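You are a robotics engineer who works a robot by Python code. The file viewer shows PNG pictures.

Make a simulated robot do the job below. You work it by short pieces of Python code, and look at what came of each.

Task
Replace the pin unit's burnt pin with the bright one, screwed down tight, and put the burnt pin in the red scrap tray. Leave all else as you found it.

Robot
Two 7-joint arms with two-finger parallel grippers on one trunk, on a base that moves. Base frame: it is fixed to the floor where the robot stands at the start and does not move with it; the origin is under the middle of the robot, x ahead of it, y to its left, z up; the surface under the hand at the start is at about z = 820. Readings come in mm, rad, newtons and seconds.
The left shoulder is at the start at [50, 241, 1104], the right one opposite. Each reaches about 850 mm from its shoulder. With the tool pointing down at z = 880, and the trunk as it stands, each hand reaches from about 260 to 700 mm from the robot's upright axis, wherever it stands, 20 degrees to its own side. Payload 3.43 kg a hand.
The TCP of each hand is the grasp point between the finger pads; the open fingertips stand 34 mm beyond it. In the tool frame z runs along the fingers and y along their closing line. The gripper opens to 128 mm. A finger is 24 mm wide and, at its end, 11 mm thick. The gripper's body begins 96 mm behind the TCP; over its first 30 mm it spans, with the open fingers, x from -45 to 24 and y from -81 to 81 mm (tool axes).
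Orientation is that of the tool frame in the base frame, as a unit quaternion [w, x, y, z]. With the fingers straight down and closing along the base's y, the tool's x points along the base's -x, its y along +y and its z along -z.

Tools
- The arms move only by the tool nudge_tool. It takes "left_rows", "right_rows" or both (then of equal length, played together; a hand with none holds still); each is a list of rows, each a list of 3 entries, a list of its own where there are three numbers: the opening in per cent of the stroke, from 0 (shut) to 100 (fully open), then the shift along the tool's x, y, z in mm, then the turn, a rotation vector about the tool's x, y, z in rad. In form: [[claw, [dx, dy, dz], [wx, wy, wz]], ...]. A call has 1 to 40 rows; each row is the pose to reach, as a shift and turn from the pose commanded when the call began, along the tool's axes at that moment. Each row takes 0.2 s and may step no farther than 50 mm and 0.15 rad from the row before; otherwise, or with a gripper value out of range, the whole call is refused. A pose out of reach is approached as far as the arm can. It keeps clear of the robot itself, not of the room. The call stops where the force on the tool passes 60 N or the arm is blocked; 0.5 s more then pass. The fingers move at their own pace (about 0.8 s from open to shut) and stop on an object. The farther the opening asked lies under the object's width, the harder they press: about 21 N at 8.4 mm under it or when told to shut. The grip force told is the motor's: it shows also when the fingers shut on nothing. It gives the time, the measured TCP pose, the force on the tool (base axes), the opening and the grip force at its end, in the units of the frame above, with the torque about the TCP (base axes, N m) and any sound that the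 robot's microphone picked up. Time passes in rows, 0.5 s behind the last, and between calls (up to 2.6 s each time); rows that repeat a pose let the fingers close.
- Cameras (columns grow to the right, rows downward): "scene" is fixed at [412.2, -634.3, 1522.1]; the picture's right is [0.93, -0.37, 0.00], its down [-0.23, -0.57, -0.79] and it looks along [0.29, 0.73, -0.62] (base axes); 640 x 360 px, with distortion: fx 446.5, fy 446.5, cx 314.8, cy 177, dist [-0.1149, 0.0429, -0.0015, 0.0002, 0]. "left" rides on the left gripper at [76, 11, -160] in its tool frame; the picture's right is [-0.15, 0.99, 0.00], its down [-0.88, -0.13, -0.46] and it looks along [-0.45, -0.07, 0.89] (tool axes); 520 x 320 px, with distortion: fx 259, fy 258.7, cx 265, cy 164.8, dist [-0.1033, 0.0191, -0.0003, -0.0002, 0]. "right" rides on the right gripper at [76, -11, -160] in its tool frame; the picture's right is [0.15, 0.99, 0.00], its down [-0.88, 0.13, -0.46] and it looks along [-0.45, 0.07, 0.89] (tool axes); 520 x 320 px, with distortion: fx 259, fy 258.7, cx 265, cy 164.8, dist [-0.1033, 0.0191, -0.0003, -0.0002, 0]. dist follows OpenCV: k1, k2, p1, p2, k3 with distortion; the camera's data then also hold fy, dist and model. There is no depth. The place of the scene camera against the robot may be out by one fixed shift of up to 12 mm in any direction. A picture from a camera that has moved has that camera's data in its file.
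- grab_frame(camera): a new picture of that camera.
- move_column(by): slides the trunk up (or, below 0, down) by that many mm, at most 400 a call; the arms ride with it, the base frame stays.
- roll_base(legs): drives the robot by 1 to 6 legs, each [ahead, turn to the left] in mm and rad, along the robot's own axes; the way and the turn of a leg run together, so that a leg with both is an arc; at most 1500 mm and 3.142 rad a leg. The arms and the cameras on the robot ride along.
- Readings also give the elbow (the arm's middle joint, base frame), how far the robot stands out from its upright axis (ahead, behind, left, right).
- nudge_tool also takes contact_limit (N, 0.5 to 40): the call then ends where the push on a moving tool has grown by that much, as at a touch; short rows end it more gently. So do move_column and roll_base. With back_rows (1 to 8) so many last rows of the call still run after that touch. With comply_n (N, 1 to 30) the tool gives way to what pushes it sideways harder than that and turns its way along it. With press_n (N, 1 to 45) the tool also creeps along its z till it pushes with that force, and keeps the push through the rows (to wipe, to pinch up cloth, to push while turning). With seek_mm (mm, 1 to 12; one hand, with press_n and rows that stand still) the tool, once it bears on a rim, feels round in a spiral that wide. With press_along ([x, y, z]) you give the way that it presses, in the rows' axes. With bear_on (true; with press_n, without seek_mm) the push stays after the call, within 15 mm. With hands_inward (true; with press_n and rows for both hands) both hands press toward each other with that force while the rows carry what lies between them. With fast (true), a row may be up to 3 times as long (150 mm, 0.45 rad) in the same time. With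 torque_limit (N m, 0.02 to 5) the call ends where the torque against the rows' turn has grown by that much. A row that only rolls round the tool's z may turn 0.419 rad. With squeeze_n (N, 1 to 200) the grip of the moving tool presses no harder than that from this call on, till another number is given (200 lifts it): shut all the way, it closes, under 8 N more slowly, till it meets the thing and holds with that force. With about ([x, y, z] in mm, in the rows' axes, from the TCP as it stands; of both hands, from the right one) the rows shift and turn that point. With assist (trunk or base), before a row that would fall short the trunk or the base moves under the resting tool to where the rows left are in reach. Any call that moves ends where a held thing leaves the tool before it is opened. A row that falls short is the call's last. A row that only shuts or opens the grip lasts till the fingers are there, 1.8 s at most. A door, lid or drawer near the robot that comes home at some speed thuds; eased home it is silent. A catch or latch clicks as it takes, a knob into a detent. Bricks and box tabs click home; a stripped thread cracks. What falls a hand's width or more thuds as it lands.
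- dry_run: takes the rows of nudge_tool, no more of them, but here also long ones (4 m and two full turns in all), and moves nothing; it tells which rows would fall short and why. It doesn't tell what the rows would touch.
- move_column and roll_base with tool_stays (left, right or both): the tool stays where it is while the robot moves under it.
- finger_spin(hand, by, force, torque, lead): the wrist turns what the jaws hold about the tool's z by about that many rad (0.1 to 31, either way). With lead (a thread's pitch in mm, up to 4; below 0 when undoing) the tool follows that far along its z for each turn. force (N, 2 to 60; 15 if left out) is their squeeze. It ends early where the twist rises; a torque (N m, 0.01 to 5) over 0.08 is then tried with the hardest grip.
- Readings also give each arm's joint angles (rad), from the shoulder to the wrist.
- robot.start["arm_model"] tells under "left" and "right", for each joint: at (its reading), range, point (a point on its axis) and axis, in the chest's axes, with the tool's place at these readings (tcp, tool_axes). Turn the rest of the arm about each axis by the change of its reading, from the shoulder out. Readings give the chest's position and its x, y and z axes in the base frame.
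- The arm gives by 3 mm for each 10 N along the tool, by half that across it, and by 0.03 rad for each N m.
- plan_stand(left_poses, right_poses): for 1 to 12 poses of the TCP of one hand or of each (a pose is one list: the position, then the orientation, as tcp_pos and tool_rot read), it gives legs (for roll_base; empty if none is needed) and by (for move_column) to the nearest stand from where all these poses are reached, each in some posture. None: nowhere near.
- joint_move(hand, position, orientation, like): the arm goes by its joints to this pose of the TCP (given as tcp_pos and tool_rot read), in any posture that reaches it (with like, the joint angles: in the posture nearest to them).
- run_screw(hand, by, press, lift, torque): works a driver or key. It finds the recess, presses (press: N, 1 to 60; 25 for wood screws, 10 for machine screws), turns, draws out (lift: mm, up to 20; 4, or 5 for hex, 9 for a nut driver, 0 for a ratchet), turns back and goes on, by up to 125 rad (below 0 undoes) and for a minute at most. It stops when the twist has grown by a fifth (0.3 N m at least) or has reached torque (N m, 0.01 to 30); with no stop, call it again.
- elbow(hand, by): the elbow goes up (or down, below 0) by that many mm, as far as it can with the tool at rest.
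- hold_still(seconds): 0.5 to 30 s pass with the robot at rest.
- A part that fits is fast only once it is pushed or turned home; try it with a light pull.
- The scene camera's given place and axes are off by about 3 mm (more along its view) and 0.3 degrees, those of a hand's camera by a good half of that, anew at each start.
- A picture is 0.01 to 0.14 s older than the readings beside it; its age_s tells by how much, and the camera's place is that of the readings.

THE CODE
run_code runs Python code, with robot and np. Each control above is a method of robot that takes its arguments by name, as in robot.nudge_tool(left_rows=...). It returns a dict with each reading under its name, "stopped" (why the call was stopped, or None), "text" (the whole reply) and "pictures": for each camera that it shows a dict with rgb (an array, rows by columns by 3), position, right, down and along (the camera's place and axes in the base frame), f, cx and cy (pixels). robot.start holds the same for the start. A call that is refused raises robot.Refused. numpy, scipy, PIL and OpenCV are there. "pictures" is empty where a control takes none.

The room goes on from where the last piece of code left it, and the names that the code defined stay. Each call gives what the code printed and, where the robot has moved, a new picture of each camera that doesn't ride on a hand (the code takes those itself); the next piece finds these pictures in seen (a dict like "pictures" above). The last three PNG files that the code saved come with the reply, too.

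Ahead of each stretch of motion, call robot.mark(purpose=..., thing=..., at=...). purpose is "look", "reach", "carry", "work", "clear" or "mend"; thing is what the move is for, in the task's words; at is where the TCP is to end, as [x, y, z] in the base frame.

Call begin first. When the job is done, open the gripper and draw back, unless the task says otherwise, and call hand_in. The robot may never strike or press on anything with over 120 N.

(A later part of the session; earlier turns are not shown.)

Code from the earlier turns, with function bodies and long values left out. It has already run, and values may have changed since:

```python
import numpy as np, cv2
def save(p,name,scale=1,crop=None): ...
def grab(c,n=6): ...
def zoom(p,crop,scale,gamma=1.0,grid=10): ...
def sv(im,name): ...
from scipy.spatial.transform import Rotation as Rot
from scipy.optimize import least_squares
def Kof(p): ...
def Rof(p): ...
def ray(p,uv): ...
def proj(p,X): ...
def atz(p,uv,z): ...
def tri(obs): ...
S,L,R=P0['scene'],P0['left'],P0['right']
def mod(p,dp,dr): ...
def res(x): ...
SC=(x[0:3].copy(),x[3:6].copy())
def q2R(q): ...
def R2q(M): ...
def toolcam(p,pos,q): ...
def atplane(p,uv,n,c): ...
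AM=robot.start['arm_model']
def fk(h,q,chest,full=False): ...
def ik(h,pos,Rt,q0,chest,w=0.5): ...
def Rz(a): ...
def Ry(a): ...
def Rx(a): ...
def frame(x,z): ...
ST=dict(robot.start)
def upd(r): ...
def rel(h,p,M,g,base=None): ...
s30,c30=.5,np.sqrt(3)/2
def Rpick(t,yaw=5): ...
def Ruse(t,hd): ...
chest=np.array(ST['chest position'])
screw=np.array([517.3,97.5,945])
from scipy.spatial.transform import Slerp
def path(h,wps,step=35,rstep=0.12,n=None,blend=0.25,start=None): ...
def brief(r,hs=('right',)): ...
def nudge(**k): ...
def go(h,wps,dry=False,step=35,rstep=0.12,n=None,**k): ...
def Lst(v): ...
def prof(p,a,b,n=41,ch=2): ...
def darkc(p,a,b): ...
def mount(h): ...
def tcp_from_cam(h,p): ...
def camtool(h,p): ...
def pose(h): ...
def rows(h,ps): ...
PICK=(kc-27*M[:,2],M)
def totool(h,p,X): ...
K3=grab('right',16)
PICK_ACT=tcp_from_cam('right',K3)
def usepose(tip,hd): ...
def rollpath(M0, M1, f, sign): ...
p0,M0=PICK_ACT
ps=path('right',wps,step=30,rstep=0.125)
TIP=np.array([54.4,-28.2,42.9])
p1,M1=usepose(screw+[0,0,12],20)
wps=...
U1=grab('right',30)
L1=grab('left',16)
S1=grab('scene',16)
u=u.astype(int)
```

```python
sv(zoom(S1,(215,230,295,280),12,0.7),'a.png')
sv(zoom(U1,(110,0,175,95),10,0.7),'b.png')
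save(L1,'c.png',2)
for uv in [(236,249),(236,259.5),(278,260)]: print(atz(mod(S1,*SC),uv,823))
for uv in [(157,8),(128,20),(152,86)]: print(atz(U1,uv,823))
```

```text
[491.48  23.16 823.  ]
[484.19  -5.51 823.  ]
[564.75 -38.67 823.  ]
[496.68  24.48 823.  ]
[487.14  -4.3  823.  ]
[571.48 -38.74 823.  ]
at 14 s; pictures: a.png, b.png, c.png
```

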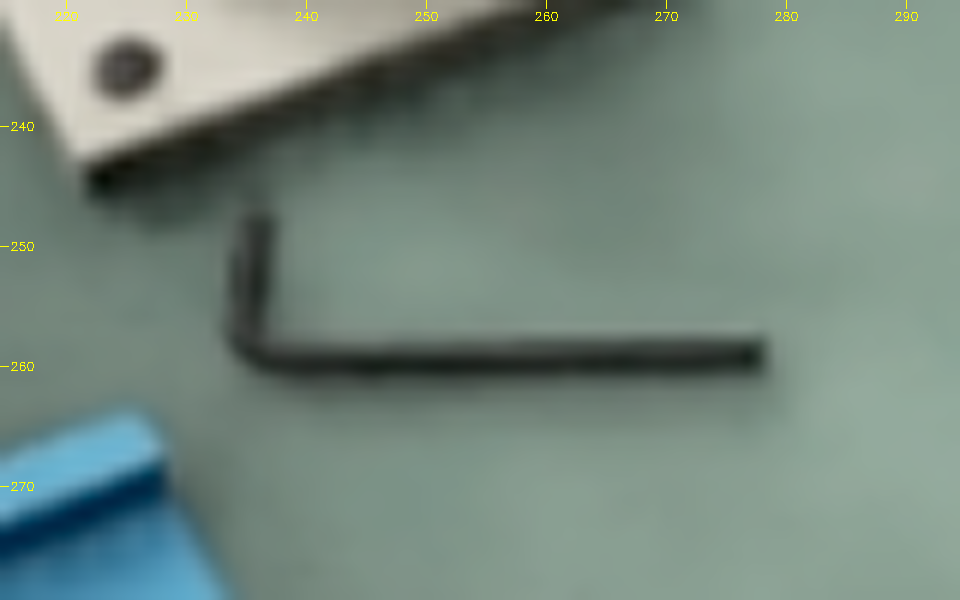

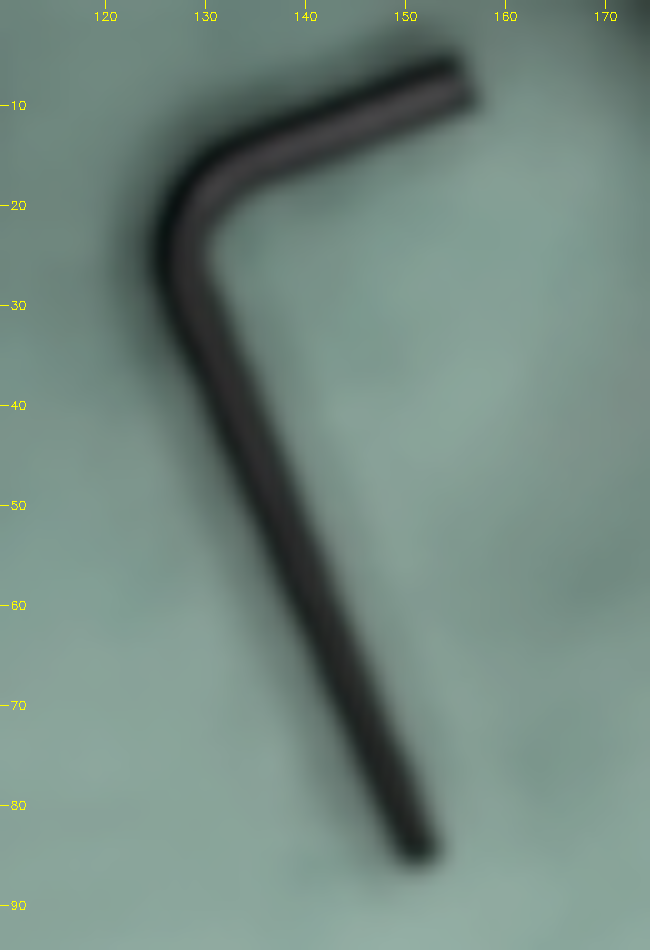

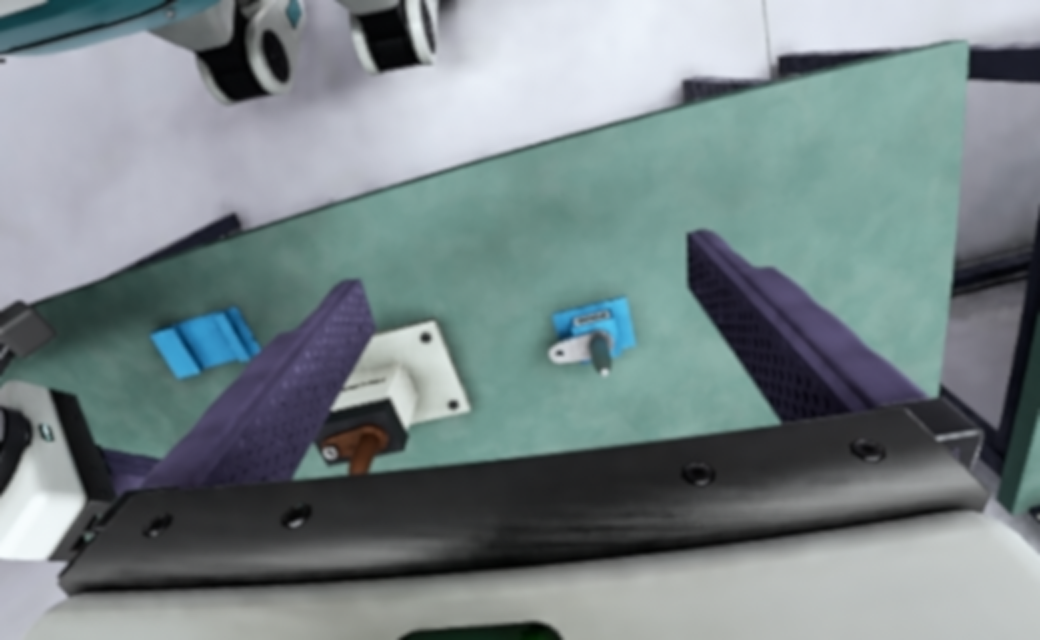

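```python
S1m=mod(S1,*SC)
print(tri([(S1m,(236,247)),(U1,(156.5,7.5))]),tri([(S1m,(278.3,259)),(U1,(151.5,85.5))]))
for z in (823,825):
  a=[atz(U1,darkc(U1,(u-6,v+2),(u+6,v-2))[0],z) for u,v in [(131,37),(137,52),(143,66),(149,80)]]; print(z,np.array(a))
  print([atz(S1m,darkc(S1m,(u,254.5),(u,264))[0],z) for u in (243,255,265,275)])
print('screw',tri([(U1,(296.2,49.3)),(R,(287.8,217.0)),(L,(164.6,226))]))
print('head dia',np.linalg.norm(atz(U1,(291.5,55.5),945)-atz(U1,(301,43),945)))
def Rdown(yaw): return Rz(yaw)@frame([-1,0,0],[0,0,-1])
qL=np.array(ST['left_joint angles']); qR=np.array(ST['right_joint angles'])
Ml=Rdown(-22.5); pl=np.array([511,-15,854.5])
q,e=ik('left',pl,Ml,qL,chest); print(q,e,fk('left',q,chest,True)[2][3:])
qLp=q
for name,l,n in [('l+x',[1,0,0],[0,1,0.26]),('l+x,left down 45',[1,0,0],[0,1,1]),('l+x,left down 30',[1,0,0],[0,.866,.5]),('l up',[0,0,1],[-.26,1,0]),('diag',[.7,0,.7],[-.18,1,.18]),('yaw',[.93,-.38,0],[.36,.9,.26])]:
    l=np.array(l,float);l/=np.linalg.norm(l);n=np.array(n,float);n-=l*(n@l);n/=np.linalg.norm(n);s=np.cross(n,l)
    for c in ([430,-10,1000],[470,-20,1050]):
        c=np.array(c,float)
        MA=frame(-l,-n); MB=frame(-l,.5*s+c30*n)
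        qa,ea=ik('left',c-31*MA[:,2],MA,qLp,chest); qb,eb=ik('right',c+30*l-10*MB[:,2],MB,qR,chest)
        print(name,c,'L',qa,round(ea,1),'R',qb,round(eb,1))
```

```text
(array([492.34,  24.16, 827.93]), [array([ 0., -0.]), array([-0.1, -0. ])]) (array([566.09, -38.25, 826.18]), [array([ 0.2, -0.4]), array([-0.7, -0.2])])
823 [[502.84 -13.59 823.  ]
 [520.76 -20.36 823.  ]
 [539.7  -27.4  823.  ]
 [561.07 -35.28 823.  ]]
[array([497.18, -12.9 , 823.  ]), array([520.46, -21.46, 823.  ]), array([539.92, -28.35, 823.  ]), array([559.32, -35.39, 823.  ])]
825 [[501.36 -13.36 825.  ]
 [519.13 -20.07 825.  ]
 [537.92 -27.06 825.  ]
 [559.11 -34.88 825.  ]]
[array([496.92, -14.68, 825.  ]), array([520.14, -23.22, 825.  ]), array([539.54, -30.08, 825.  ]), array([558.88, -37.1 , 825.  ])]
screw (array([517.19,  96.54, 945.23]), [array([ 0.3, -1.3]), array([-0.4,  0.3]), array([-0.1,  0.2])])
head dia 13.334434342159838
[-1.13  2.55  1.08  1.89 -1.31  0.98 -2.37] 148.0362041561768 [array([ 293.8 ,  400.21, 1207.48]), array([ 348.83,  322.88, 1182.56]), array([ 426.91,  145.7 , 1118.41]), array([ 433.75,  132.61, 1065.42])]
l+x [ 430.  -10. 1000.] L [-1.13  2.23  1.06  1.99 -0.12  0.53 -2.98] 41.7 R [ 0.71  0.48 -0.43  1.79 -1.35  1.28 -2.35] 0.0
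l+x [ 470.  -20. 1050.] L [-1.13  2.33  1.13  1.79 -0.04  0.65 -2.98] 26.8 R [ 0.89  0.42 -0.4   1.61 -1.33  1.38 -2.33] 0.0
l+x,left down 45 [ 430.  -10. 1000.] L [-1.13  2.41  1.3   1.86 -0.79  0.84 -2.26] 0.0 R [ 1.25  0.82 -1.66  1.65 -2.74 -0.89 -0.67] 0.0
l+x,left down 45 [ 470.  -20. 1050.] L [-1.13  2.52  1.4   1.62 -0.73  1.   -2.29] 0.0 R [ 1.38  0.79 -1.66  1.54 -2.75 -0.93 -0.51] 0.0
l+x,left down 30 [ 430.  -10. 1000.] L [-1.13  2.31  1.12  1.92 -0.39  0.62 -2.72] 0.0 R [ 0.5   0.27 -0.2   1.74 -1.33  1.33 -2.53] 0.0
l+x,left down 30 [ 470.  -20. 1050.] L [-1.13  2.4   1.23  1.71 -0.39  0.77 -2.65] 0.0 R [ 0.69  0.26 -0.2   1.59 -1.31  1.38 -2.48] 0.0
l up [ 430.  -10. 1000.] L [-1.13  2.31  0.65  2.13 -1.85 -0.66 -2.96] 0.0 R [ 1.36  1.07 -1.59  2.15 -2.84 -0.23 -2.08] 0.0
l up [ 470.  -20. 1050.] L [-1.13  2.3   0.85  2.02 -2.01 -0.53 -2.66] 0.0 R [ 1.63  1.03 -1.72  2.03 -2.84 -0.32 -1.9 ] 0.0
diag [ 430.  -10. 1000.] L [-0.98  2.34  0.63  2.09 -2.13 -0.53 -1.8 ] 0.0 R [ 1.88  0.95 -2.06  2.02 -2.84 -0.35 -1.13] 0.0
diag [ 470.  -20. 1050.] L [-1.13  2.22  1.17  2.16 -0.8   0.12 -2.98] 61.7 R [ 0.78  0.49 -0.37  1.86 -1.46  1.16 -2.92] 0.0
yaw [ 430.  -10. 1000.] L [-1.13  2.43  1.11  1.67 -0.1   1.   -2.98] 83.7 R [ 1.    0.99 -1.05  2.17 -1.56  0.46 -1.82] 0.0
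yaw [ 470.  -20. 1050.] L [-1.13  2.55  1.15  1.43 -0.01  1.15 -2.98] 70.5 R [ 0.92  0.81 -0.71  2.02 -1.52  0.78 -1.87] 0.0
at 14 s; pictures: none, as the robot has not moved
```

```python
rng=np.random.default_rng(0)
def ikall(h,p,M,chest,N=40):
    rg=np.array(AM[h]['range']); out=[]
    for i in range(N):
        q,e=ik(h,p,M,rng.uniform(rg[:,0],rg[:,1]),chest,w=0.05)
        if e<0.5: out.append((np.min(np.minimum(q-rg[:,0],rg[:,1]-q)),q))
    out.sort(key=lambda a:-a[0]); return out
for m,q in ikall('left',pl,Ml,chest)[:10]: print(round(m,2),q,fk('left',q,chest,True)[2][3])
b=pose('left')
print(robot.dry_run(left_rows=[rel('left',[480,60,1080],Ml,30,b),rel('left',pl+[0,0,80],Ml,30,b),rel('left',pl,Ml,30,b)])['text'])
print(robot.dry_run(left_rows=[rel('left',[513,137,1050],Rdown(7),30,b),rel('left',[513,137,980],Rdown(7),30,b),rel('left',[513,137,1050],Rdown(7),30,b),rel('left',[485,364,1000],Rdown(7),30,b),rel('left',[485,364,900],Rdown(7),30,b)])['text'])
print(robot.dry_run(left_rows=[rel('left',[513,137,1050],Rdown(7),30,b),rel('left',[760,280,900],Ry(-50)@Rdown(0),30,b)])['text'])
```

```text
0.47 [ 1.64  0.07 -1.73  1.18  1.69 -1.46  0.71] [ 358.7   242.45 1121.71]
0.47 [ 1.65  0.07 -1.75  1.18 -1.43  1.45 -2.43] [ 358.48  241.82 1125.14]
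0.47 [ 1.66  0.07 -1.76  1.18 -1.42  1.44 -2.43] [ 358.34  241.5  1126.92]
0.46 [ 1.68  0.06 -1.78  1.18 -1.39  1.42 -2.44] [ 357.94  240.54 1131.66]
0.43 [ 1.53  0.08 -1.55  1.18  1.52 -1.57  0.71] [ 359.01  244.52 1090.43]
0.35 [ 1.45  0.07 -1.42  1.18 -1.74  1.66 -2.44] [ 357.31  242.47 1067.91]
0.21 [ 1.32  0.03 -1.2   1.18  1.19 -1.79  0.67] [ 350.86  232.61 1031.4 ]
0.13 [ 1.23 -0.01 -1.06  1.18  1.04 -1.88  0.62] [ 344.07  221.42 1008.71]
0.02 [ 1.13 -0.08 -0.87  1.18  0.81 -1.99  0.54] [331.95 200.8  981.77]
0.02 [ 1.13 -0.08 -0.87  1.18  0.81 -1.99  0.54] [331.95 200.8  981.77]
left hand would fall short: row 1, 2, 3 (row 1: joint 2 at its end (1 is at the shoulder); short by 111.0 mm and 0.122 rad; another posture of the arm reaches the last pose; with assist the robot looks for a place from which the rows are in reach)
left hand would fall short: row 1, 2, 3, 4 (row 1: joint 2 at its end (1 is at the shoulder); short by 57.0 mm and 0.017 rad; another posture of the arm reaches the last pose; with assist the robot looks for a place from which the rows are in reach)
left hand would fall short: row 1, 2 (row 1: joint 2 at its end (1 is at the shoulder); short by 57.0 mm and 0.017 rad; another posture of the arm reaches the last pose; with assist the robot looks for a place from which the rows are in reach)
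at 14 s; pictures: scene
```

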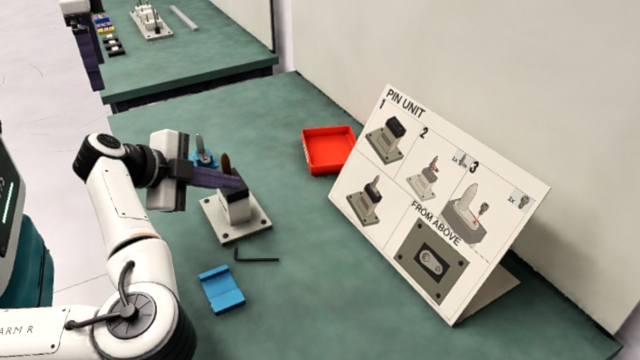

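```python
def ikc(h,p,M,q0,w=0.5):
    rg=np.array(AM[h]['range']); mid=rg.mean(1); half=(rg[:,1]-rg[:,0])/2
    def f(q):
        pp,MM=fk(h,q,chest); return np.r_[pp-p,300*Rot.from_matrix(MM@M.T).as_rotvec(),w*(q-q0),2*((q-mid)/half)**8]
    s=least_squares(f,np.clip(q0,rg[:,0]+.03,rg[:,1]-.03),bounds=(rg[:,0]+.02,rg[:,1]-.02))
    return s.x,round(np.linalg.norm(s.fun[:6]),1)
qa0=np.array([1.7,0.07,-1.75,1.18,-1.43,1.45,-2.43])
for nm,p,M in [('via',[450,170,1120],Rdown(-22)),('via',[470,100,1100],Rdown(-22)),('over key',pl+[0,0,150],Ml),('key',pl,Ml),('screw',[517,97,973],Rdown(7)),('pin',[513,137,985],Rdown(7)),('pin up',[513,137,1060],Rdown(7)),('spare',[485,364,905],Rdown(7)),('tray',[770,280,890],Ry(-50)@Rdown(0))]:
    print(nm,*ikc('left',np.array(p,float),M,qa0))
for name,l,n in [('l+x',[1,0,0],[0,1,0.26]),('l+x,left down 45',[1,0,0],[0,1,1]),('l+x,left down 30',[1,0,0],[0,.866,.5]),('l up',[0,0,1],[-.26,1,0]),('diag',[.7,0,.7],[-.18,1,.18]),('yaw',[.93,-.38,0],[.33,.8,.5]),('yaw,up',[.8,-.2,.5],[0,.9,.4])]:
    l=np.array(l,float);l/=np.linalg.norm(l);n=np.array(n,float);n-=l*(n@l);n/=np.linalg.norm(n);s=np.cross(n,l)
    for c in ([430,-30,1000],[480,-40,980]):
        c=np.array(c,float)
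        MA=frame(-l,-n); MB=frame(-l,.5*s+c30*n)
        qa,ea=ikc('left',c-31*MA[:,2],MA,qa0); qb,eb=ikc('right',c+30*l-10*MB[:,2],MB,qR)
        print(name,c,'L',qa,ea,'R',qb,eb,'elbowR',fk('right',qb,chest,True)[2][3])
```

```text
via [ 2.35  0.54 -1.9   1.47 -0.93  1.75 -2.65] 0.0
via [ 2.25  0.35 -1.85  1.35 -0.95  1.7  -2.58] 0.0
over key [ 1.96  0.03 -1.75  1.06 -1.15  1.62 -2.52] 0.0
key [ 1.65  0.07 -1.74  1.18 -1.43  1.45 -2.43] 0.0
screw [ 1.97  0.35 -1.84  1.35 -1.18  1.53 -2.08] 0.0
pin [ 2.01  0.45 -1.86  1.41 -1.17  1.55 -2.12] 0.0
pin up [ 2.18  0.39 -1.94  1.28 -1.    1.64 -2.22] 0.0
spare [ 1.85  1.04 -1.83  1.59 -1.43  1.55 -2.49] 0.0
tray [ 1.59  0.58 -1.84  1.07 -2.05  0.63 -2.3 ] 0.0
l+x [ 430.  -30. 1000.] L [ 0.9   0.75 -0.83  1.92 -1.1   0.9  -2.39] 0.0 R [ 0.67  0.47 -0.34  1.79 -1.35  1.36 -2.36] 0.0 elbowR [ 237.05 -375.85  895.51]
l+x [480. -40. 980.] L [ 0.86  0.56 -0.73  1.69 -1.19  1.05 -2.47] 0.0 R [ 0.74  0.4  -0.33  1.54 -1.37  1.43 -2.52] 0.0 elbowR [ 257.2  -355.44  902.73]
l+x,left down 45 [ 430.  -30. 1000.] L [ 1.65  0.69 -1.39  1.85 -1.13  1.05 -2.02] 0.0 R [ 1.54  0.8  -2.07  1.64 -2.45 -1.04 -0.86] 0.0 elbowR [ 276.23 -452.35 1086.24]
l+x,left down 45 [480. -40. 980.] L [ 1.58  0.58 -1.37  1.64 -1.15  1.09 -2.14] 0.0 R [ 1.5   0.68 -2.08  1.36 -2.45 -1.18 -0.78] 0.0 elbowR [ 299.41 -422.68 1074.38]
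l+x,left down 30 [ 430.  -30. 1000.] L [ 1.4   0.8  -1.25  1.91 -1.07  0.88 -2.21] 0.0 R [ 0.48  0.23 -0.09  1.73 -1.36  1.44 -2.52] 0.0 elbowR [ 205.5  -310.02  843.56]
l+x,left down 30 [480. -40. 980.] L [ 1.3   0.67 -1.16  1.69 -1.12  0.98 -2.31] 0.0 R [ 0.59  0.19 -0.07  1.47 -1.38  1.52 -2.67] 0.0 elbowR [ 234.42 -298.27  860.39]
l up [ 430.  -30. 1000.] L [ 1.42  0.99 -1.76  2.13 -2.4  -0.26 -2.57] 0.0 R [ 1.67  1.1  -1.95  2.15 -2.45 -0.36 -2.42] 0.0 elbowR [ 205.95 -509.33 1110.95]
l up [480. -40. 980.] L [ 1.48  0.85 -1.86  1.91 -2.38 -0.39 -2.55] 0.0 R [ 1.69  0.99 -2.03  1.93 -2.46 -0.5  -2.38] 0.0 elbowR [ 232.6  -491.53 1116.26]
diag [ 430.  -30. 1000.] L [ 0.51  0.53 -0.41  2.09 -1.55  1.02 -2.94] 0.1 R [ 2.07  0.93 -2.31  2.02 -2.57 -0.46 -1.37] 0.0 elbowR [ 228.74 -480.41 1186.61]
diag [480. -40. 980.] L [ 0.6   0.47 -0.49  1.93 -1.57  1.   -2.98] 15.0 R [ 1.98  0.83 -2.31  1.8  -2.58 -0.59 -1.36] 0.0 elbowR [ 255.21 -460.92 1178.39]
yaw [ 430.  -30. 1000.] L [ 1.18  0.47 -0.87  1.5  -1.08  1.48 -2.54] 0.0 R [ 1.47  1.1  -1.82  2.12 -2.26 -0.29 -1.12] 0.0 elbowR [ 204.32 -509.62 1082.29]
yaw [480. -40. 980.] L [ 1.2   0.33 -0.82  1.22 -1.17  1.58 -2.67] 0.0 R [ 1.55  0.99 -1.95  1.9  -2.33 -0.44 -1.01] 0.0 elbowR [ 233.21 -491.19 1091.42]
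yaw,up [ 430.  -30. 1000.] L [ 0.81  0.53 -0.54  1.94 -1.45  1.25 -2.71] 0.0 R [ 1.78  1.03 -2.09  2.05 -2.43 -0.43 -1.38] 0.0 elbowR [ 220.89 -498.72 1129.4 ]
yaw,up [480. -40. 980.] L [ 0.83  0.41 -0.53  1.72 -1.5   1.31 -2.86] 0.0 R [ 1.75  0.92 -2.13  1.82 -2.46 -0.57 -1.33] 0.0 elbowR [ 247.84 -478.55 1128.49]
at 14 s; pictures: none, as the robot has not moved
```

```python
def hoframe(yaw=-22,tilt=75):
    l=Rz(yaw)@np.array([1.,0,0]); n=Rz(yaw)@np.array([0,np.sin(np.radians(tilt)),np.cos(np.radians(tilt))]); return l,np.cross(n,l),n
l,s,n=hoframe(-25,78); HC=np.array([435,-55,1060.])
MB=frame(-l,.5*s+c30*n); pB=HC+30*l-10*MB[:,2]
pw=pB-115*MB[:,2]; print(pw,MB[:,2])
pr,Mr=pose('right')
wps=[((pr+pw)/2+[-15,0,0],Slerp([0,1],Rot.from_matrix([Mr,MB]))(.5).as_matrix(),12),(pw,MB,22)]
rw=rows('right',path('right',wps))
print(robot.dry_run(right_rows=rw+[rel('right',pB,MB,22)+[] if False else rel('right',pB,MB,22,(pr,Mr))])['text'])
```

```text
[ 411.95 -175.42 1098.63] [ 0.4   0.86 -0.31]
every row is in reach
at 14 s; pictures: scene
```

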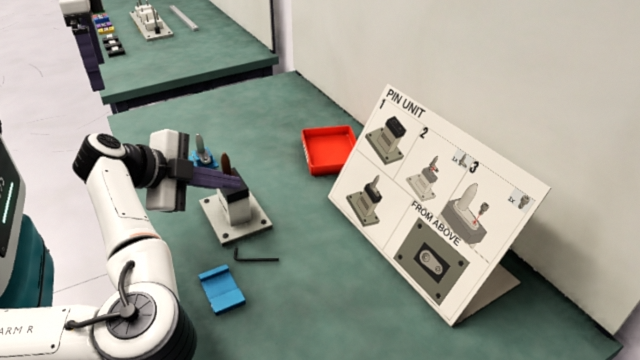

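```python
robot.mark(purpose='mend',thing='hex key',at=Lst(pw))
nudge(right_rows=rw)
pv=np.array([485,45,1115.]); Mv=Rdown(-21)
qv,e=ikc('left',pv,Mv,qa0); print(qv,e)
robot.mark(purpose='mend',thing='hex key',at=Lst(pv))
try:
    r=upd(robot.joint_move(hand='left',position=Lst(pv),orientation=R2q(Mv),like=[float(a) for a in qv])); brief(r,('left','right'))
except robot.Refused as ex: print('refused',ex)
V1=grab('left',16); save(V1,'a.png',2)
```

```text
t 16.4 stopped: None
right [409.6, -174.2, 1099.2] [0.128, 0.176, 0.789, 0.575] F [-0.6, 0.4, -0.2] T [0.02, -0.01, 0.0] w 31.1 gf 0.0 q [1.333, 1.539, -1.072, 2.225, -0.723, 0.677, -2.285]
right joints allow a turn about the tool's z of: [5.236, -0.698] | chest position: [0.7, -0.0, 1101.6]
[ 2.25  0.15 -1.86  1.12 -0.9   1.73 -2.59] 0.0
refused it found no way there; nothing moved
at 16 s; pictures: scene, a.png
```

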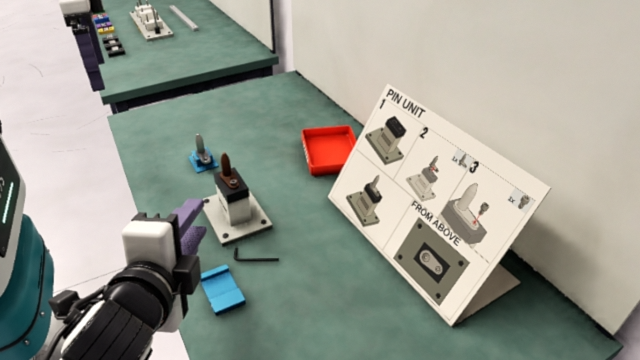

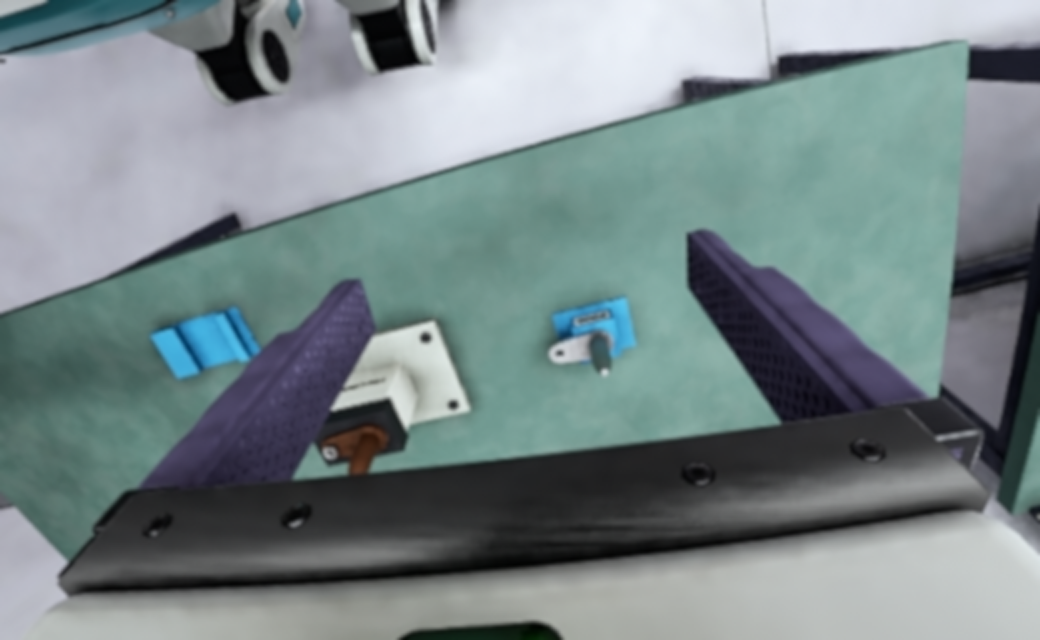

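```python
qL=np.array(ST['left_joint angles'])
def jcheck(qa,qb):
    pa=fk('left',qa,chest)[0]; pb=fk('left',qb,chest)[0]; dev=0; zmin=1e9; P=[]
    for t in np.linspace(0,1,21):
        p,M=fk('left',qa+(qb-qa)*t,chest); u=np.clip((p-pa)@(pb-pa)/max(1e-6,(pb-pa)@(pb-pa)),0,1)
        dev=max(dev,np.linalg.norm(p-pa-u*(pb-pa))); zmin=min(zmin,p[2]); P.append(p)
    return round(dev),round(min(pa[2],pb[2])-zmin),np.array(P)
print(jcheck(qL,qv)[:2]); print(jcheck(qL,qv)[2][::2])
for p in ([485,45,1115],[450,150,1120],[420,250,1130],[380,330,1140],[330,380,1140],[300,450,1100],[400,400,1100]):
    for seed in ([2.2,.5,-1.9,1.4,-.9,1.7,-2.6],[1.8,.9,-1.3,1.6,-1.2,1.9,-2.6],[1.2,1.3,-.7,1.9,-1.2,1.9,-2.6],[2.8,.6,-2.4,1.6,-.5,1.6,-2.6]):
        q,e=ikc('left',np.array(p,float),Rdown(-15),np.array(seed)); print(p,q,e,jcheck(qL,q)[:2])
```

```text
(126, 42)
[[ 300.15  320.89 1162.34]
 [ 304.8   371.21 1159.02]
 [ 318.25  400.26 1137.01]
 [ 345.56  400.3  1107.91]
 [ 383.03  369.5  1084.26]
 [ 420.69  312.7  1073.27]
 [ 448.54  240.44 1074.14]
 [ 462.68  166.46 1080.57]
 [ 467.58  104.08 1087.07]
 [ 472.73   62.67 1095.12]
 [ 484.99   45.   1114.99]]
[485, 45, 1115] [ 2.29  0.14 -1.93  1.12 -0.84  1.69 -2.51] 0.0 (122, 40)
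[485, 45, 1115] [ 2.26  0.15 -1.88  1.12 -0.89  1.72 -2.49] 0.0 (125, 42)
[485, 45, 1115] [ 2.23  0.16 -1.84  1.12 -0.92  1.74 -2.48] 0.0 (127, 43)
[485, 45, 1115] [ 2.31  0.13 -1.98  1.12 -0.79  1.67 -2.54] 0.0 (119, 38)
[450, 150, 1120] [ 2.39  0.48 -1.96  1.45 -0.88  1.7  -2.53] 0.0 (99, 39)
[450, 150, 1120] [ 2.36  0.49 -1.91  1.45 -0.91  1.72 -2.51] 0.0 (101, 40)
[450, 150, 1120] [ 2.33  0.5  -1.87  1.45 -0.93  1.74 -2.49] 0.0 (103, 41)
[450, 150, 1120] [ 2.41  0.47 -2.    1.45 -0.85  1.68 -2.55] 0.0 (97, 38)
[420, 250, 1130] [ 2.51  0.75 -2.03  1.59 -0.92  1.79 -2.65] 0.0 (99, 51)
[420, 250, 1130] [ 2.49  0.75 -2.    1.59 -0.93  1.8  -2.64] 0.0 (100, 51)
[420, 250, 1130] [ 2.47  0.76 -1.98  1.59 -0.94  1.81 -2.63] 0.0 (100, 51)
[420, 250, 1130] [ 2.52  0.74 -2.06  1.59 -0.9   1.77 -2.65] 0.0 (98, 51)
[380, 330, 1140] [ 2.67  0.96 -2.13  1.67 -0.96  1.9  -2.76] 0.0 (107, 60)
[380, 330, 1140] [ 2.66  0.96 -2.11  1.67 -0.96  1.9  -2.76] 0.0 (107, 60)
[380, 330, 1140] [ 2.65  0.97 -2.1   1.67 -0.97  1.91 -2.75] 0.0 (108, 60)
[380, 330, 1140] [ 2.67  0.96 -2.14  1.67 -0.95  1.89 -2.76] 0.0 (107, 60)
[330, 380, 1140] [ 2.91  1.12 -2.3   1.77 -0.97  1.99 -2.83] 0.1 (80, 60)
[330, 380, 1140] [ 2.91  1.12 -2.3   1.77 -0.97  1.99 -2.83] 0.1 (80, 60)
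[330, 380, 1140] [ 2.91  1.12 -2.3   1.77 -0.97  1.99 -2.83] 0.1 (80, 60)
[330, 380, 1140] [ 2.91  1.12 -2.3   1.77 -0.97  1.99 -2.83] 0.1 (80, 60)
[300, 450, 1100] [ 2.95  1.28 -2.43  1.79 -1.15  1.99 -2.96] 39.4 (75, 41)
[300, 450, 1100] [ 2.95  1.28 -2.43  1.79 -1.15  1.99 -2.96] 39.4 (75, 41)
[300, 450, 1100] [ 0.24  1.88  0.32  1.86 -1.09  1.99 -2.98] 7.7 (11, 0)
[300, 450, 1100] [ 2.95  1.28 -2.43  1.79 -1.15  1.99 -2.96] 39.4 (75, 41)
[400, 400, 1100] [ 2.57  1.1  -2.13  1.61 -1.14  1.91 -2.94] 0.0 (104, 50)
[400, 400, 1100] [ 2.56  1.1  -2.12  1.61 -1.14  1.91 -2.94] 0.0 (105, 50)
[400, 400, 1100] [ 2.55  1.11 -2.1   1.61 -1.15  1.92 -2.93] 0.1 (105, 49)
[400, 400, 1100] [ 2.58  1.1  -2.15  1.61 -1.13  1.9  -2.94] 0.0 (104, 50)
at 16 s; pictures: none, as the robot has not moved
```

```python
def fclear(qa,qb):
    m=1e9
    for t in np.linspace(0,1,41):
        p,M=fk('left',qa+(qb-qa)*t,chest)
        for y in (-75,-64,64,75):
            for x in (-12,12):
                f=p+M@[x,y,34]; d=f-np.array([513,137,min(f[2],992)]); m=min(m,np.linalg.norm(d))
    return round(m)
done=False
for p,yaw,seed in [([495,15,1075],-21,[2.3,.1,-2.1,1.1,-.8,1.6,-2.6]),([470,60,1080],-21,[2.4,.1,-2.2,1.2,-.8,1.6,-2.6]),([450,150,1090],-15,[2.45,.45,-2.2,1.45,-.8,1.6,-2.6]),([420,200,1070],-15,[2.4,.6,-2.1,1.6,-.9,1.6,-2.6])]:
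    Mv=Rdown(yaw); q,e=ikc('left',np.array(p,float),Mv,np.array(seed),w=2); print(p,q,e,jcheck(qL,q)[:2],'pin clearance',fclear(qL,q))
    if fclear(qL,q)<35: continue
    robot.mark(purpose='mend',thing='hex key',at=Lst(p))
    try:
        r=upd(robot.joint_move(hand='left',position=Lst(p),orientation=R2q(Mv),like=[float(a) for a in q])); brief(r,('left','right')); done=True; break
    except robot.Refused as ex: print('refused',ex)
if done:
    V1=grab('left',16); save(V1,'a.png',2)
```

```text
[495, 15, 1075] [ 2.24  0.06 -1.99  1.09 -0.82  1.6  -2.61] 0.0 (126, 17) pin clearance 37
refused it found no way there; nothing moved
[470, 60, 1080] [ 2.33  0.22 -2.04  1.32 -0.79  1.55 -2.59] 0.0 (105, 11) pin clearance 44
refused it found no way there; nothing moved
[450, 150, 1090] [ 2.42  0.48 -2.07  1.53 -0.84  1.58 -2.54] 0.0 (96, 17) pin clearance 80
refused it found no way there; nothing moved
[420, 200, 1070] [ 2.42  0.69 -2.04  1.73 -0.94  1.6  -2.51] 0.0 (95, 12) pin clearance 107
refused it found no way there; nothing moved
at 16 s; pictures: scene
```

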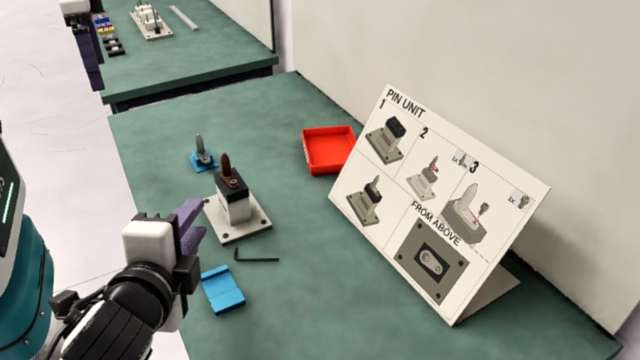

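```python
def show(qa,qb,n=9):
    for t in np.linspace(0,1,n):
        p,M,P=fk('left',qa+(qb-qa)*t,chest,True); print(round(t,2),p,'z',M[:,2],'elb',P[3],'wrist',P[5])
show(qL,np.array([2.33,0.22,-2.04,1.32,-0.79,1.55,-2.59]))
b=pose('left')
print(robot.dry_run(left_rows=[rel('left',[495,15,1075],Rdown(-21),30,b)])['text'])
print(robot.plan_stand(left_poses=[Lst([495,15,1075])+R2q(Rdown(-21)),Lst(pl)+R2q(Ml)]))
```

```text
0.0 [ 300.15  320.89 1162.34] z [ 0.  0. -1.] elb [  50.64  467.45 1315.19] wrist [ 299.58  320.67 1398.34]
0.12 [ 305.61  374.74 1149.96] z [ 0.11 -0.31 -0.94] elb [  17.91  516.7  1242.11] wrist [ 279.84  447.9  1372.85]
0.25 [ 328.26  389.56 1117.19] z [ 0.15 -0.58 -0.8 ] elb [  28.99  544.94 1162.64] wrist [ 292.2   525.43 1306.75]
0.38 [ 368.43  357.55 1086.84] z [ 0.09 -0.75 -0.65] elb [  80.32  549.76 1101.28] wrist [ 346.67  535.64 1240.16]
0.5 [ 409.4   285.75 1073.51] z [-0.05 -0.82 -0.57] elb [ 155.75  531.16 1076.78] wrist [ 421.81  479.83 1207.2 ]
0.62 [ 433.48  195.01 1073.38] z [-0.21 -0.77 -0.6 ] elb [ 231.94  491.44 1096.16] wrist [ 483.01  376.78 1215.52]
0.75 [ 439.81  113.27 1072.52] z [-0.29 -0.6  -0.74] elb [ 286.    434.69 1153.11] wrist [ 507.95  255.42 1248.15]
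0.88 [ 446.41   65.18 1067.42] z [-0.22 -0.34 -0.92] elb [ 302.46  366.09 1230.7 ] wrist [ 498.78  144.49 1283.43]
1.0 [ 471.45   62.01 1078.89] z [-0.01 -0.   -1.  ] elb [ 277.04  291.07 1307.25] wrist [ 472.72   62.86 1314.88]
left hand would fall short: row 1 (row 1: joint 2 at its end (1 is at the shoulder); short by 160.0 mm and 0.157 rad; another posture of the arm reaches the last pose; with assist the robot looks for a place from which the rows are in reach)
{'stopped': None, 'text': 'legs: [[75.0, 0.0]]\nby: 0.0', 'legs': [[75.0, 0.0]], 'by': 0.0, 'pictures': {}}
at 16 s; pictures: scene
```

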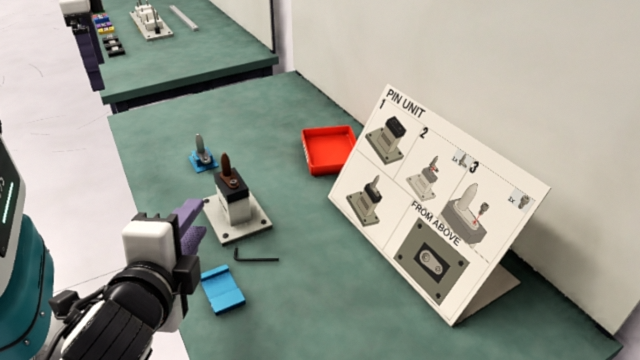

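```python
done=False
cands=[]
for p,M in [([470,60,1100],Rdown(-45)),([450,130,1120],Rdown(-45)),([470,120,1100],Ry(-20)@Rdown(-30)),([430,220,1100],Rdown(-50)),([450,200,1100],Rx(-25)@Rdown(-30)),([450,150,1100],Rx(-45)@Rdown(-20)),([420,280,1080],Rx(-45)@Rdown(-20)),([400,330,1050],Rdown(-50))]:
    q,e=ikc('left',np.array(p,float),M,np.array([2.0,.5,-1.7,1.4,-.9,1.5,-2.2]),w=1); print(p,q,e,jcheck(qL,q)[:2],'pin clearance',fclear(qL,q))
    if fclear(qL,q)<35 or e>1: continue
    robot.mark(purpose='mend',thing='hex key',at=Lst(p))
    try:
        r=upd(robot.joint_move(hand='left',position=Lst(p),orientation=R2q(M),like=[float(a) for a in q])); brief(r,('left','right')); done=True; break
    except robot.Refused as ex: print('refused',ex)
if done:
    V1=grab('left',16); save(V1,'a.png',2)
```

```text
[470, 60, 1100] [ 2.12  0.26 -1.64  1.27 -1.08  1.8  -2.88] 0.0 (127, 35) pin clearance 30
[450, 130, 1120] [ 2.19  0.47 -1.65  1.43 -1.05  1.84 -2.92] 0.0 (111, 43) pin clearance 79
refused it found no way there; nothing moved
[470, 120, 1100] [ 2.26  0.56 -1.72  1.75 -1.28  1.55 -2.5 ] 0.0 (112, 30) pin clearance 73
refused it found no way there; nothing moved
[430, 220, 1100] [ 1.99  0.75 -1.39  1.66 -1.2   1.99 -2.98] 7.8 (115, 37) pin clearance 137
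[450, 200, 1100] [ 1.91  0.9  -1.36  1.58 -1.02  1.71 -2.8 ] 0.0 (107, 18) pin clearance 111
t 20.3 stopped: None
left [449.9, 199.3, 1099.1] [0.054, 0.254, 0.943, -0.209] F [-0.6, -0.1, 0.5] T [0.0, 0.0, 0.0] w 128.0 gf 0.2 q [1.88, 0.89, -1.321, 1.585, -1.033, 1.731, -2.793]
right [409.5, -174.3, 1099.3] [0.128, 0.176, 0.789, 0.575] F [0.2, -0.3, -0.3] T [0.04, 0.05, 0.0] w 28.1 gf 0.1 q [1.25, 1.539, -0.984, 2.225, -0.728, 0.679, -2.281]
chest position: [0.6, 0.1, 1101.7]
at 20 s; pictures: scene, a.png
```

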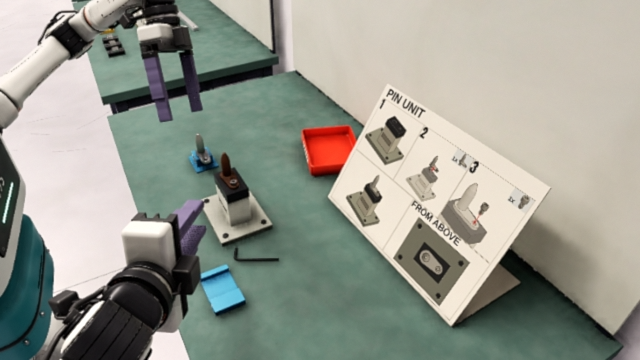

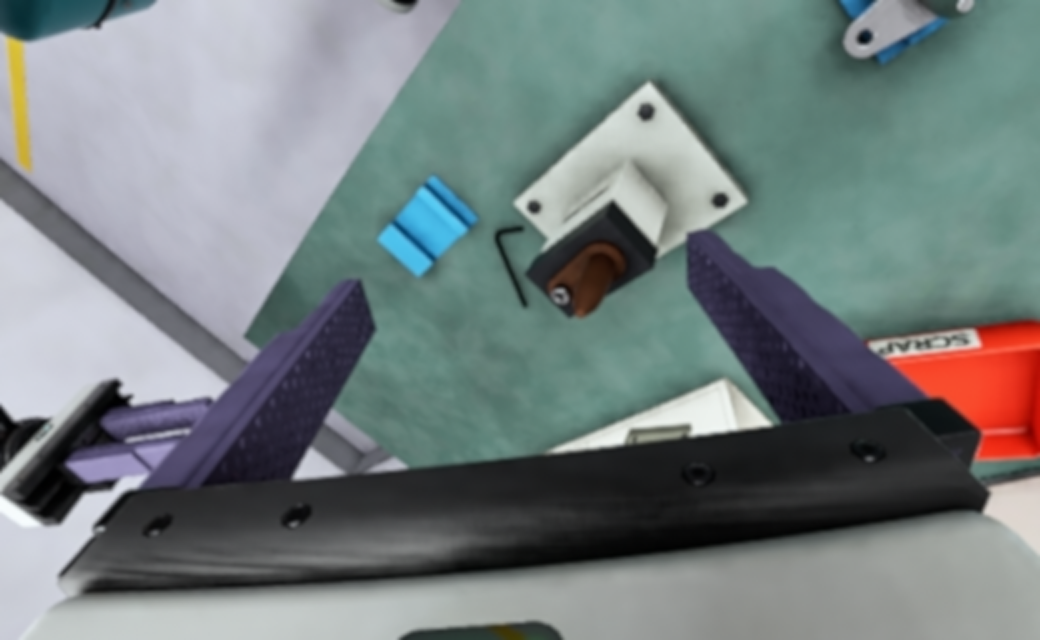

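```python
Ml=Rdown(-20.4); lk=Rz(-20.4)@np.array([1.,0,0]); corner=np.array([485,-7,823.])
pg=corner+26*lk; pg[2]=854.5
wps=[([500,35,1075],Rx(-6)@Rdown(-22),45),(pg+[0,0,130],Ml,22),(pg+[0,0,35],Ml,16)]
go('left',wps,dry=True)
ps=path('left',wps)
print(min(np.linalg.norm((p+M@[0,y*(g*.64+11),34])-[513,137,992]) for p,M,g in ps for y in (-1,1)))
```

```text
14 every row is in reach
55.15549897148451
at 20 s; pictures: scene
```

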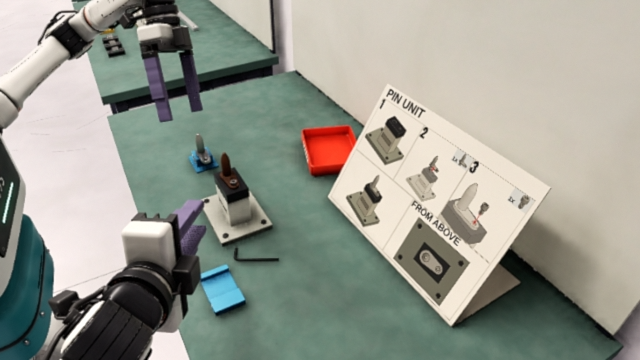

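```python
robot.mark(purpose='mend',thing='hex key',at=Lst(pg+[0,0,35]))
go('left',wps,n=16)
V2=grab('left',16); print(tcp_from_cam('left',V2)[0],pg+[0,0,35]); save(V2,'a.png',2)
sv(zoom(V2,(220,60,340,200),7,0.6),'b.png')
```

```text
t 24.4 stopped: None
left [511.2, -17.9, 891.3] [0.0, 0.176, 0.984, 0.001] F [0.0, -0.4, 0.0] T [-0.01, 0.02, 0.01] w 20.8 gf 0.1 q [1.693, 0.065, -1.695, 1.18, -1.414, 1.511, -2.393]
left joints allow a turn about the tool's z of: [0.524, -5.76] | chest position: [-0.1, 0.1, 1105.7]
[509.92 -15.81 890.94] [509.37 -16.06 889.5 ]
at 24 s; pictures: scene, a.png, b.png
```

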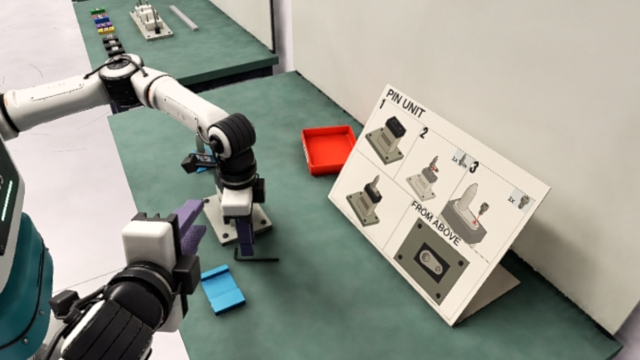

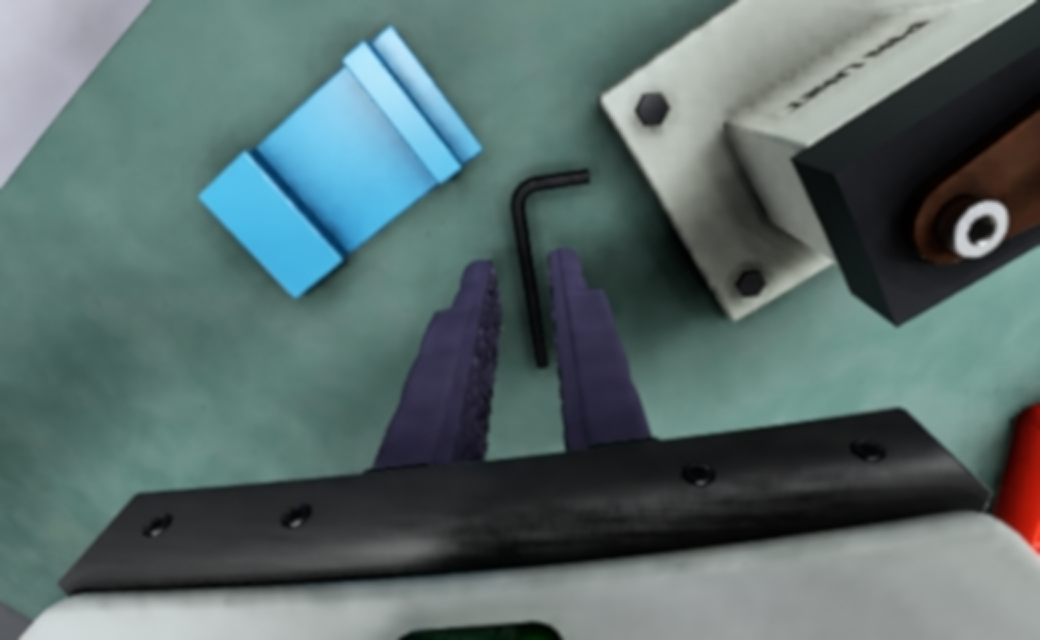

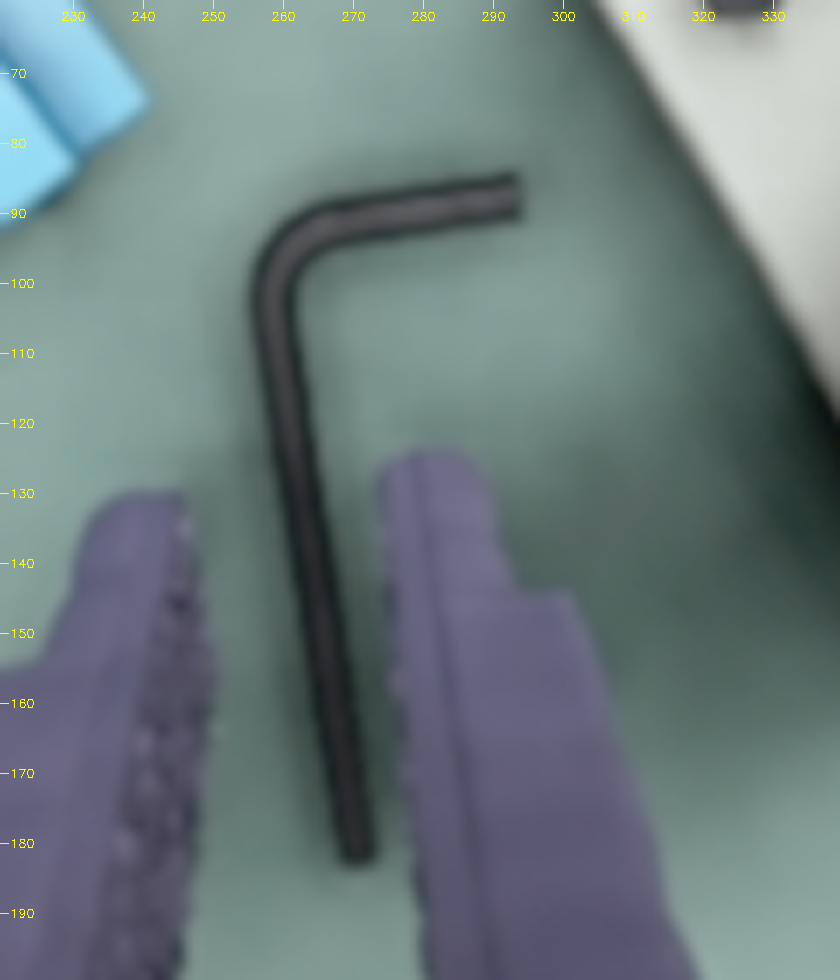

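```python
V2=grab('left',40)
cl=camtool('left',V2)
for uv in [(245.7,130),(273.6,126)]: print('finger',atplane(cl,uv,[0,0,1],34))
for uv in [(343.5,116),(344,143),(180,140),(187,164.5)]: print('finger open',atplane(cl,uv,[0,0,1],34))
kl=np.array([atz(V2,darkc(V2,(u-6,v),(u+6,v),)[0],823.3) for u,v in [(259.3,108),(261,120),(263.5,135),(266,152),(268.3,168),(270,178)]]); print(kl,totool('left',V2,kl))
ks=np.array([atz(V2,darkc(V2,(u,v-6),(u,v+6),)[0],823.3) for u,v in [(272,90.5),(280,89.3),(289,88)]]); print(ks,totool('left',V2,ks))
print(tri([(V2,(294,87.7)),(U1,(156.5,7.5))]),tri([(V2,(270.7,183.3)),(U1,(151.5,85.5))]))
print('screw',tri([(V2,(490.3,114)),(U1,(296.2,49.3)),(R,(287.8,217.0))]),tri([(V2,(490.3,114)),(V1,(280.5,147.8)),(L,(164.6,226))]))
def topview(p,c,z,half,res=0.05,gamma=0.7):
    g=np.arange(-half,half,res); X,Y=np.meshgrid(g,-g)
    P=np.c_[c[0]+X.ravel(),c[1]+Y.ravel(),np.full(X.size,z)]
    uv=proj(p,P).reshape(X.shape+(2,)).astype(np.float32)
    im=cv2.remap(p['rgb'],uv[...,0],uv[...,1],cv2.INTER_LANCZOS4)
    return (255*(im/255.)**gamma).astype(np.uint8)
c=atz(V2,(490.3,114),945); print(c)
sv(topview(V2,c,945,10,0.025),'a.png')
sv(zoom(V2,(450,85,520,145),13,0.7),'b.png')
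```

```text
finger [ 10.38 -13.89  34.  ]
finger [10.43  8.32 34.  ]
finger open [10.85 63.23 34.  ]
finger open [-12.06  63.28  34.  ]
finger open [ 10.06 -68.27  34.  ]
finger open [-12.46 -68.82  34.  ]
[[492.41 -11.96 823.3 ]
 [502.87 -16.02 823.3 ]
 [516.73 -20.97 823.3 ]
 [533.18 -27.21 823.3 ]
 [549.72 -33.3  823.3 ]
 [560.49 -37.52 823.3 ]] [[ 17.64  -2.69  67.66]
 [  6.42  -2.86  67.64]
 [ -8.29  -2.69  67.62]
 [-25.88  -2.83  67.59]
 [-43.51  -2.8   67.56]
 [-55.08  -3.02  67.54]]
[[484.4    5.3  823.3 ]
 [486.76  11.9  823.3 ]
 [489.56  19.23 823.3 ]] [[31.14 10.72 67.73]
 [31.23 17.73 67.75]
 [31.14 25.58 67.77]]
(array([489.22,  23.58, 832.43]), [array([ 0.5, -0.3]), array([-0.3,  0.3])]) (array([561.72, -37.22, 831.64]), [array([ 0.3, -0.3]), array([-0.2,  0.3])])
screw (array([516.17,  95.96, 946.21]), [array([0.8, 0.2]), array([ 0.4, -1. ]), array([-0.7,  0.1])]) (array([518.25,  97.3 , 943.6 ]), [array([-0.3,  1.2]), array([-0.9, -0.2]), array([0.7, 0. ])])
[516.72  96.49 945.  ]
at 24 s; pictures: a.png, b.png
```

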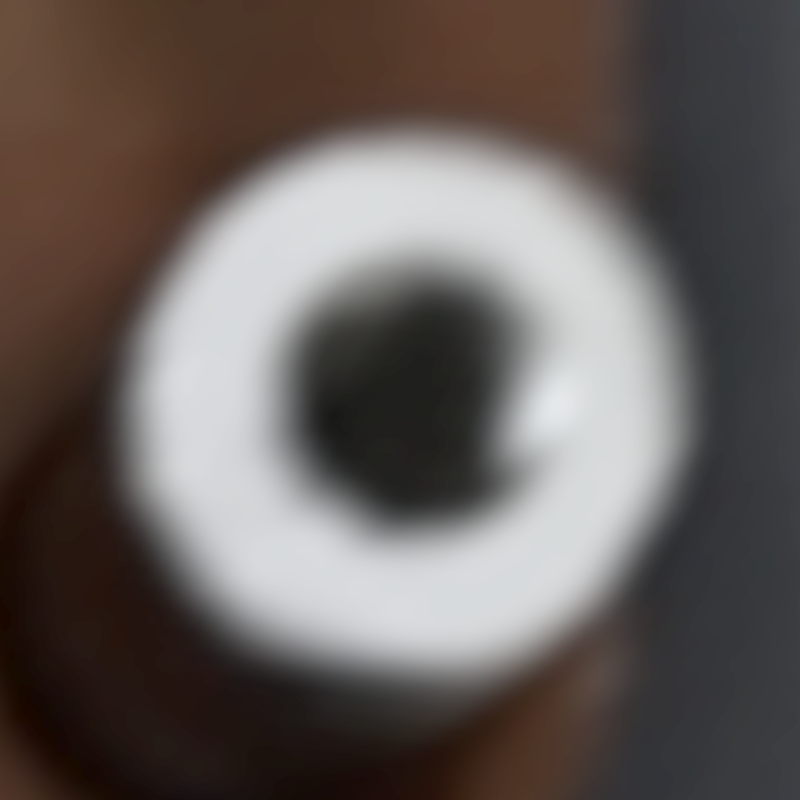

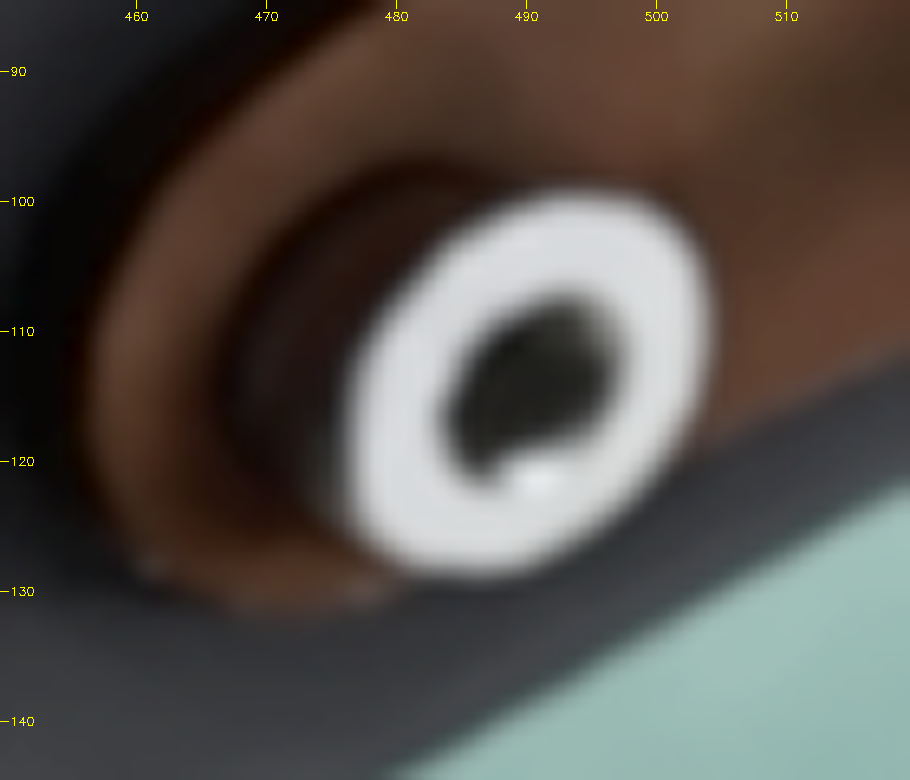

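```python
sv(zoom(V1,(180,30,385,170),5,0.8),'a.png')
sv(zoom(V2,(90,5,250,155),6,0.8),'b.png')
sv(zoom(U1,(0,0,260,110),4,0.8,20),'c.png')
```

```text
at 24 s; pictures: a.png, b.png, c.png
```

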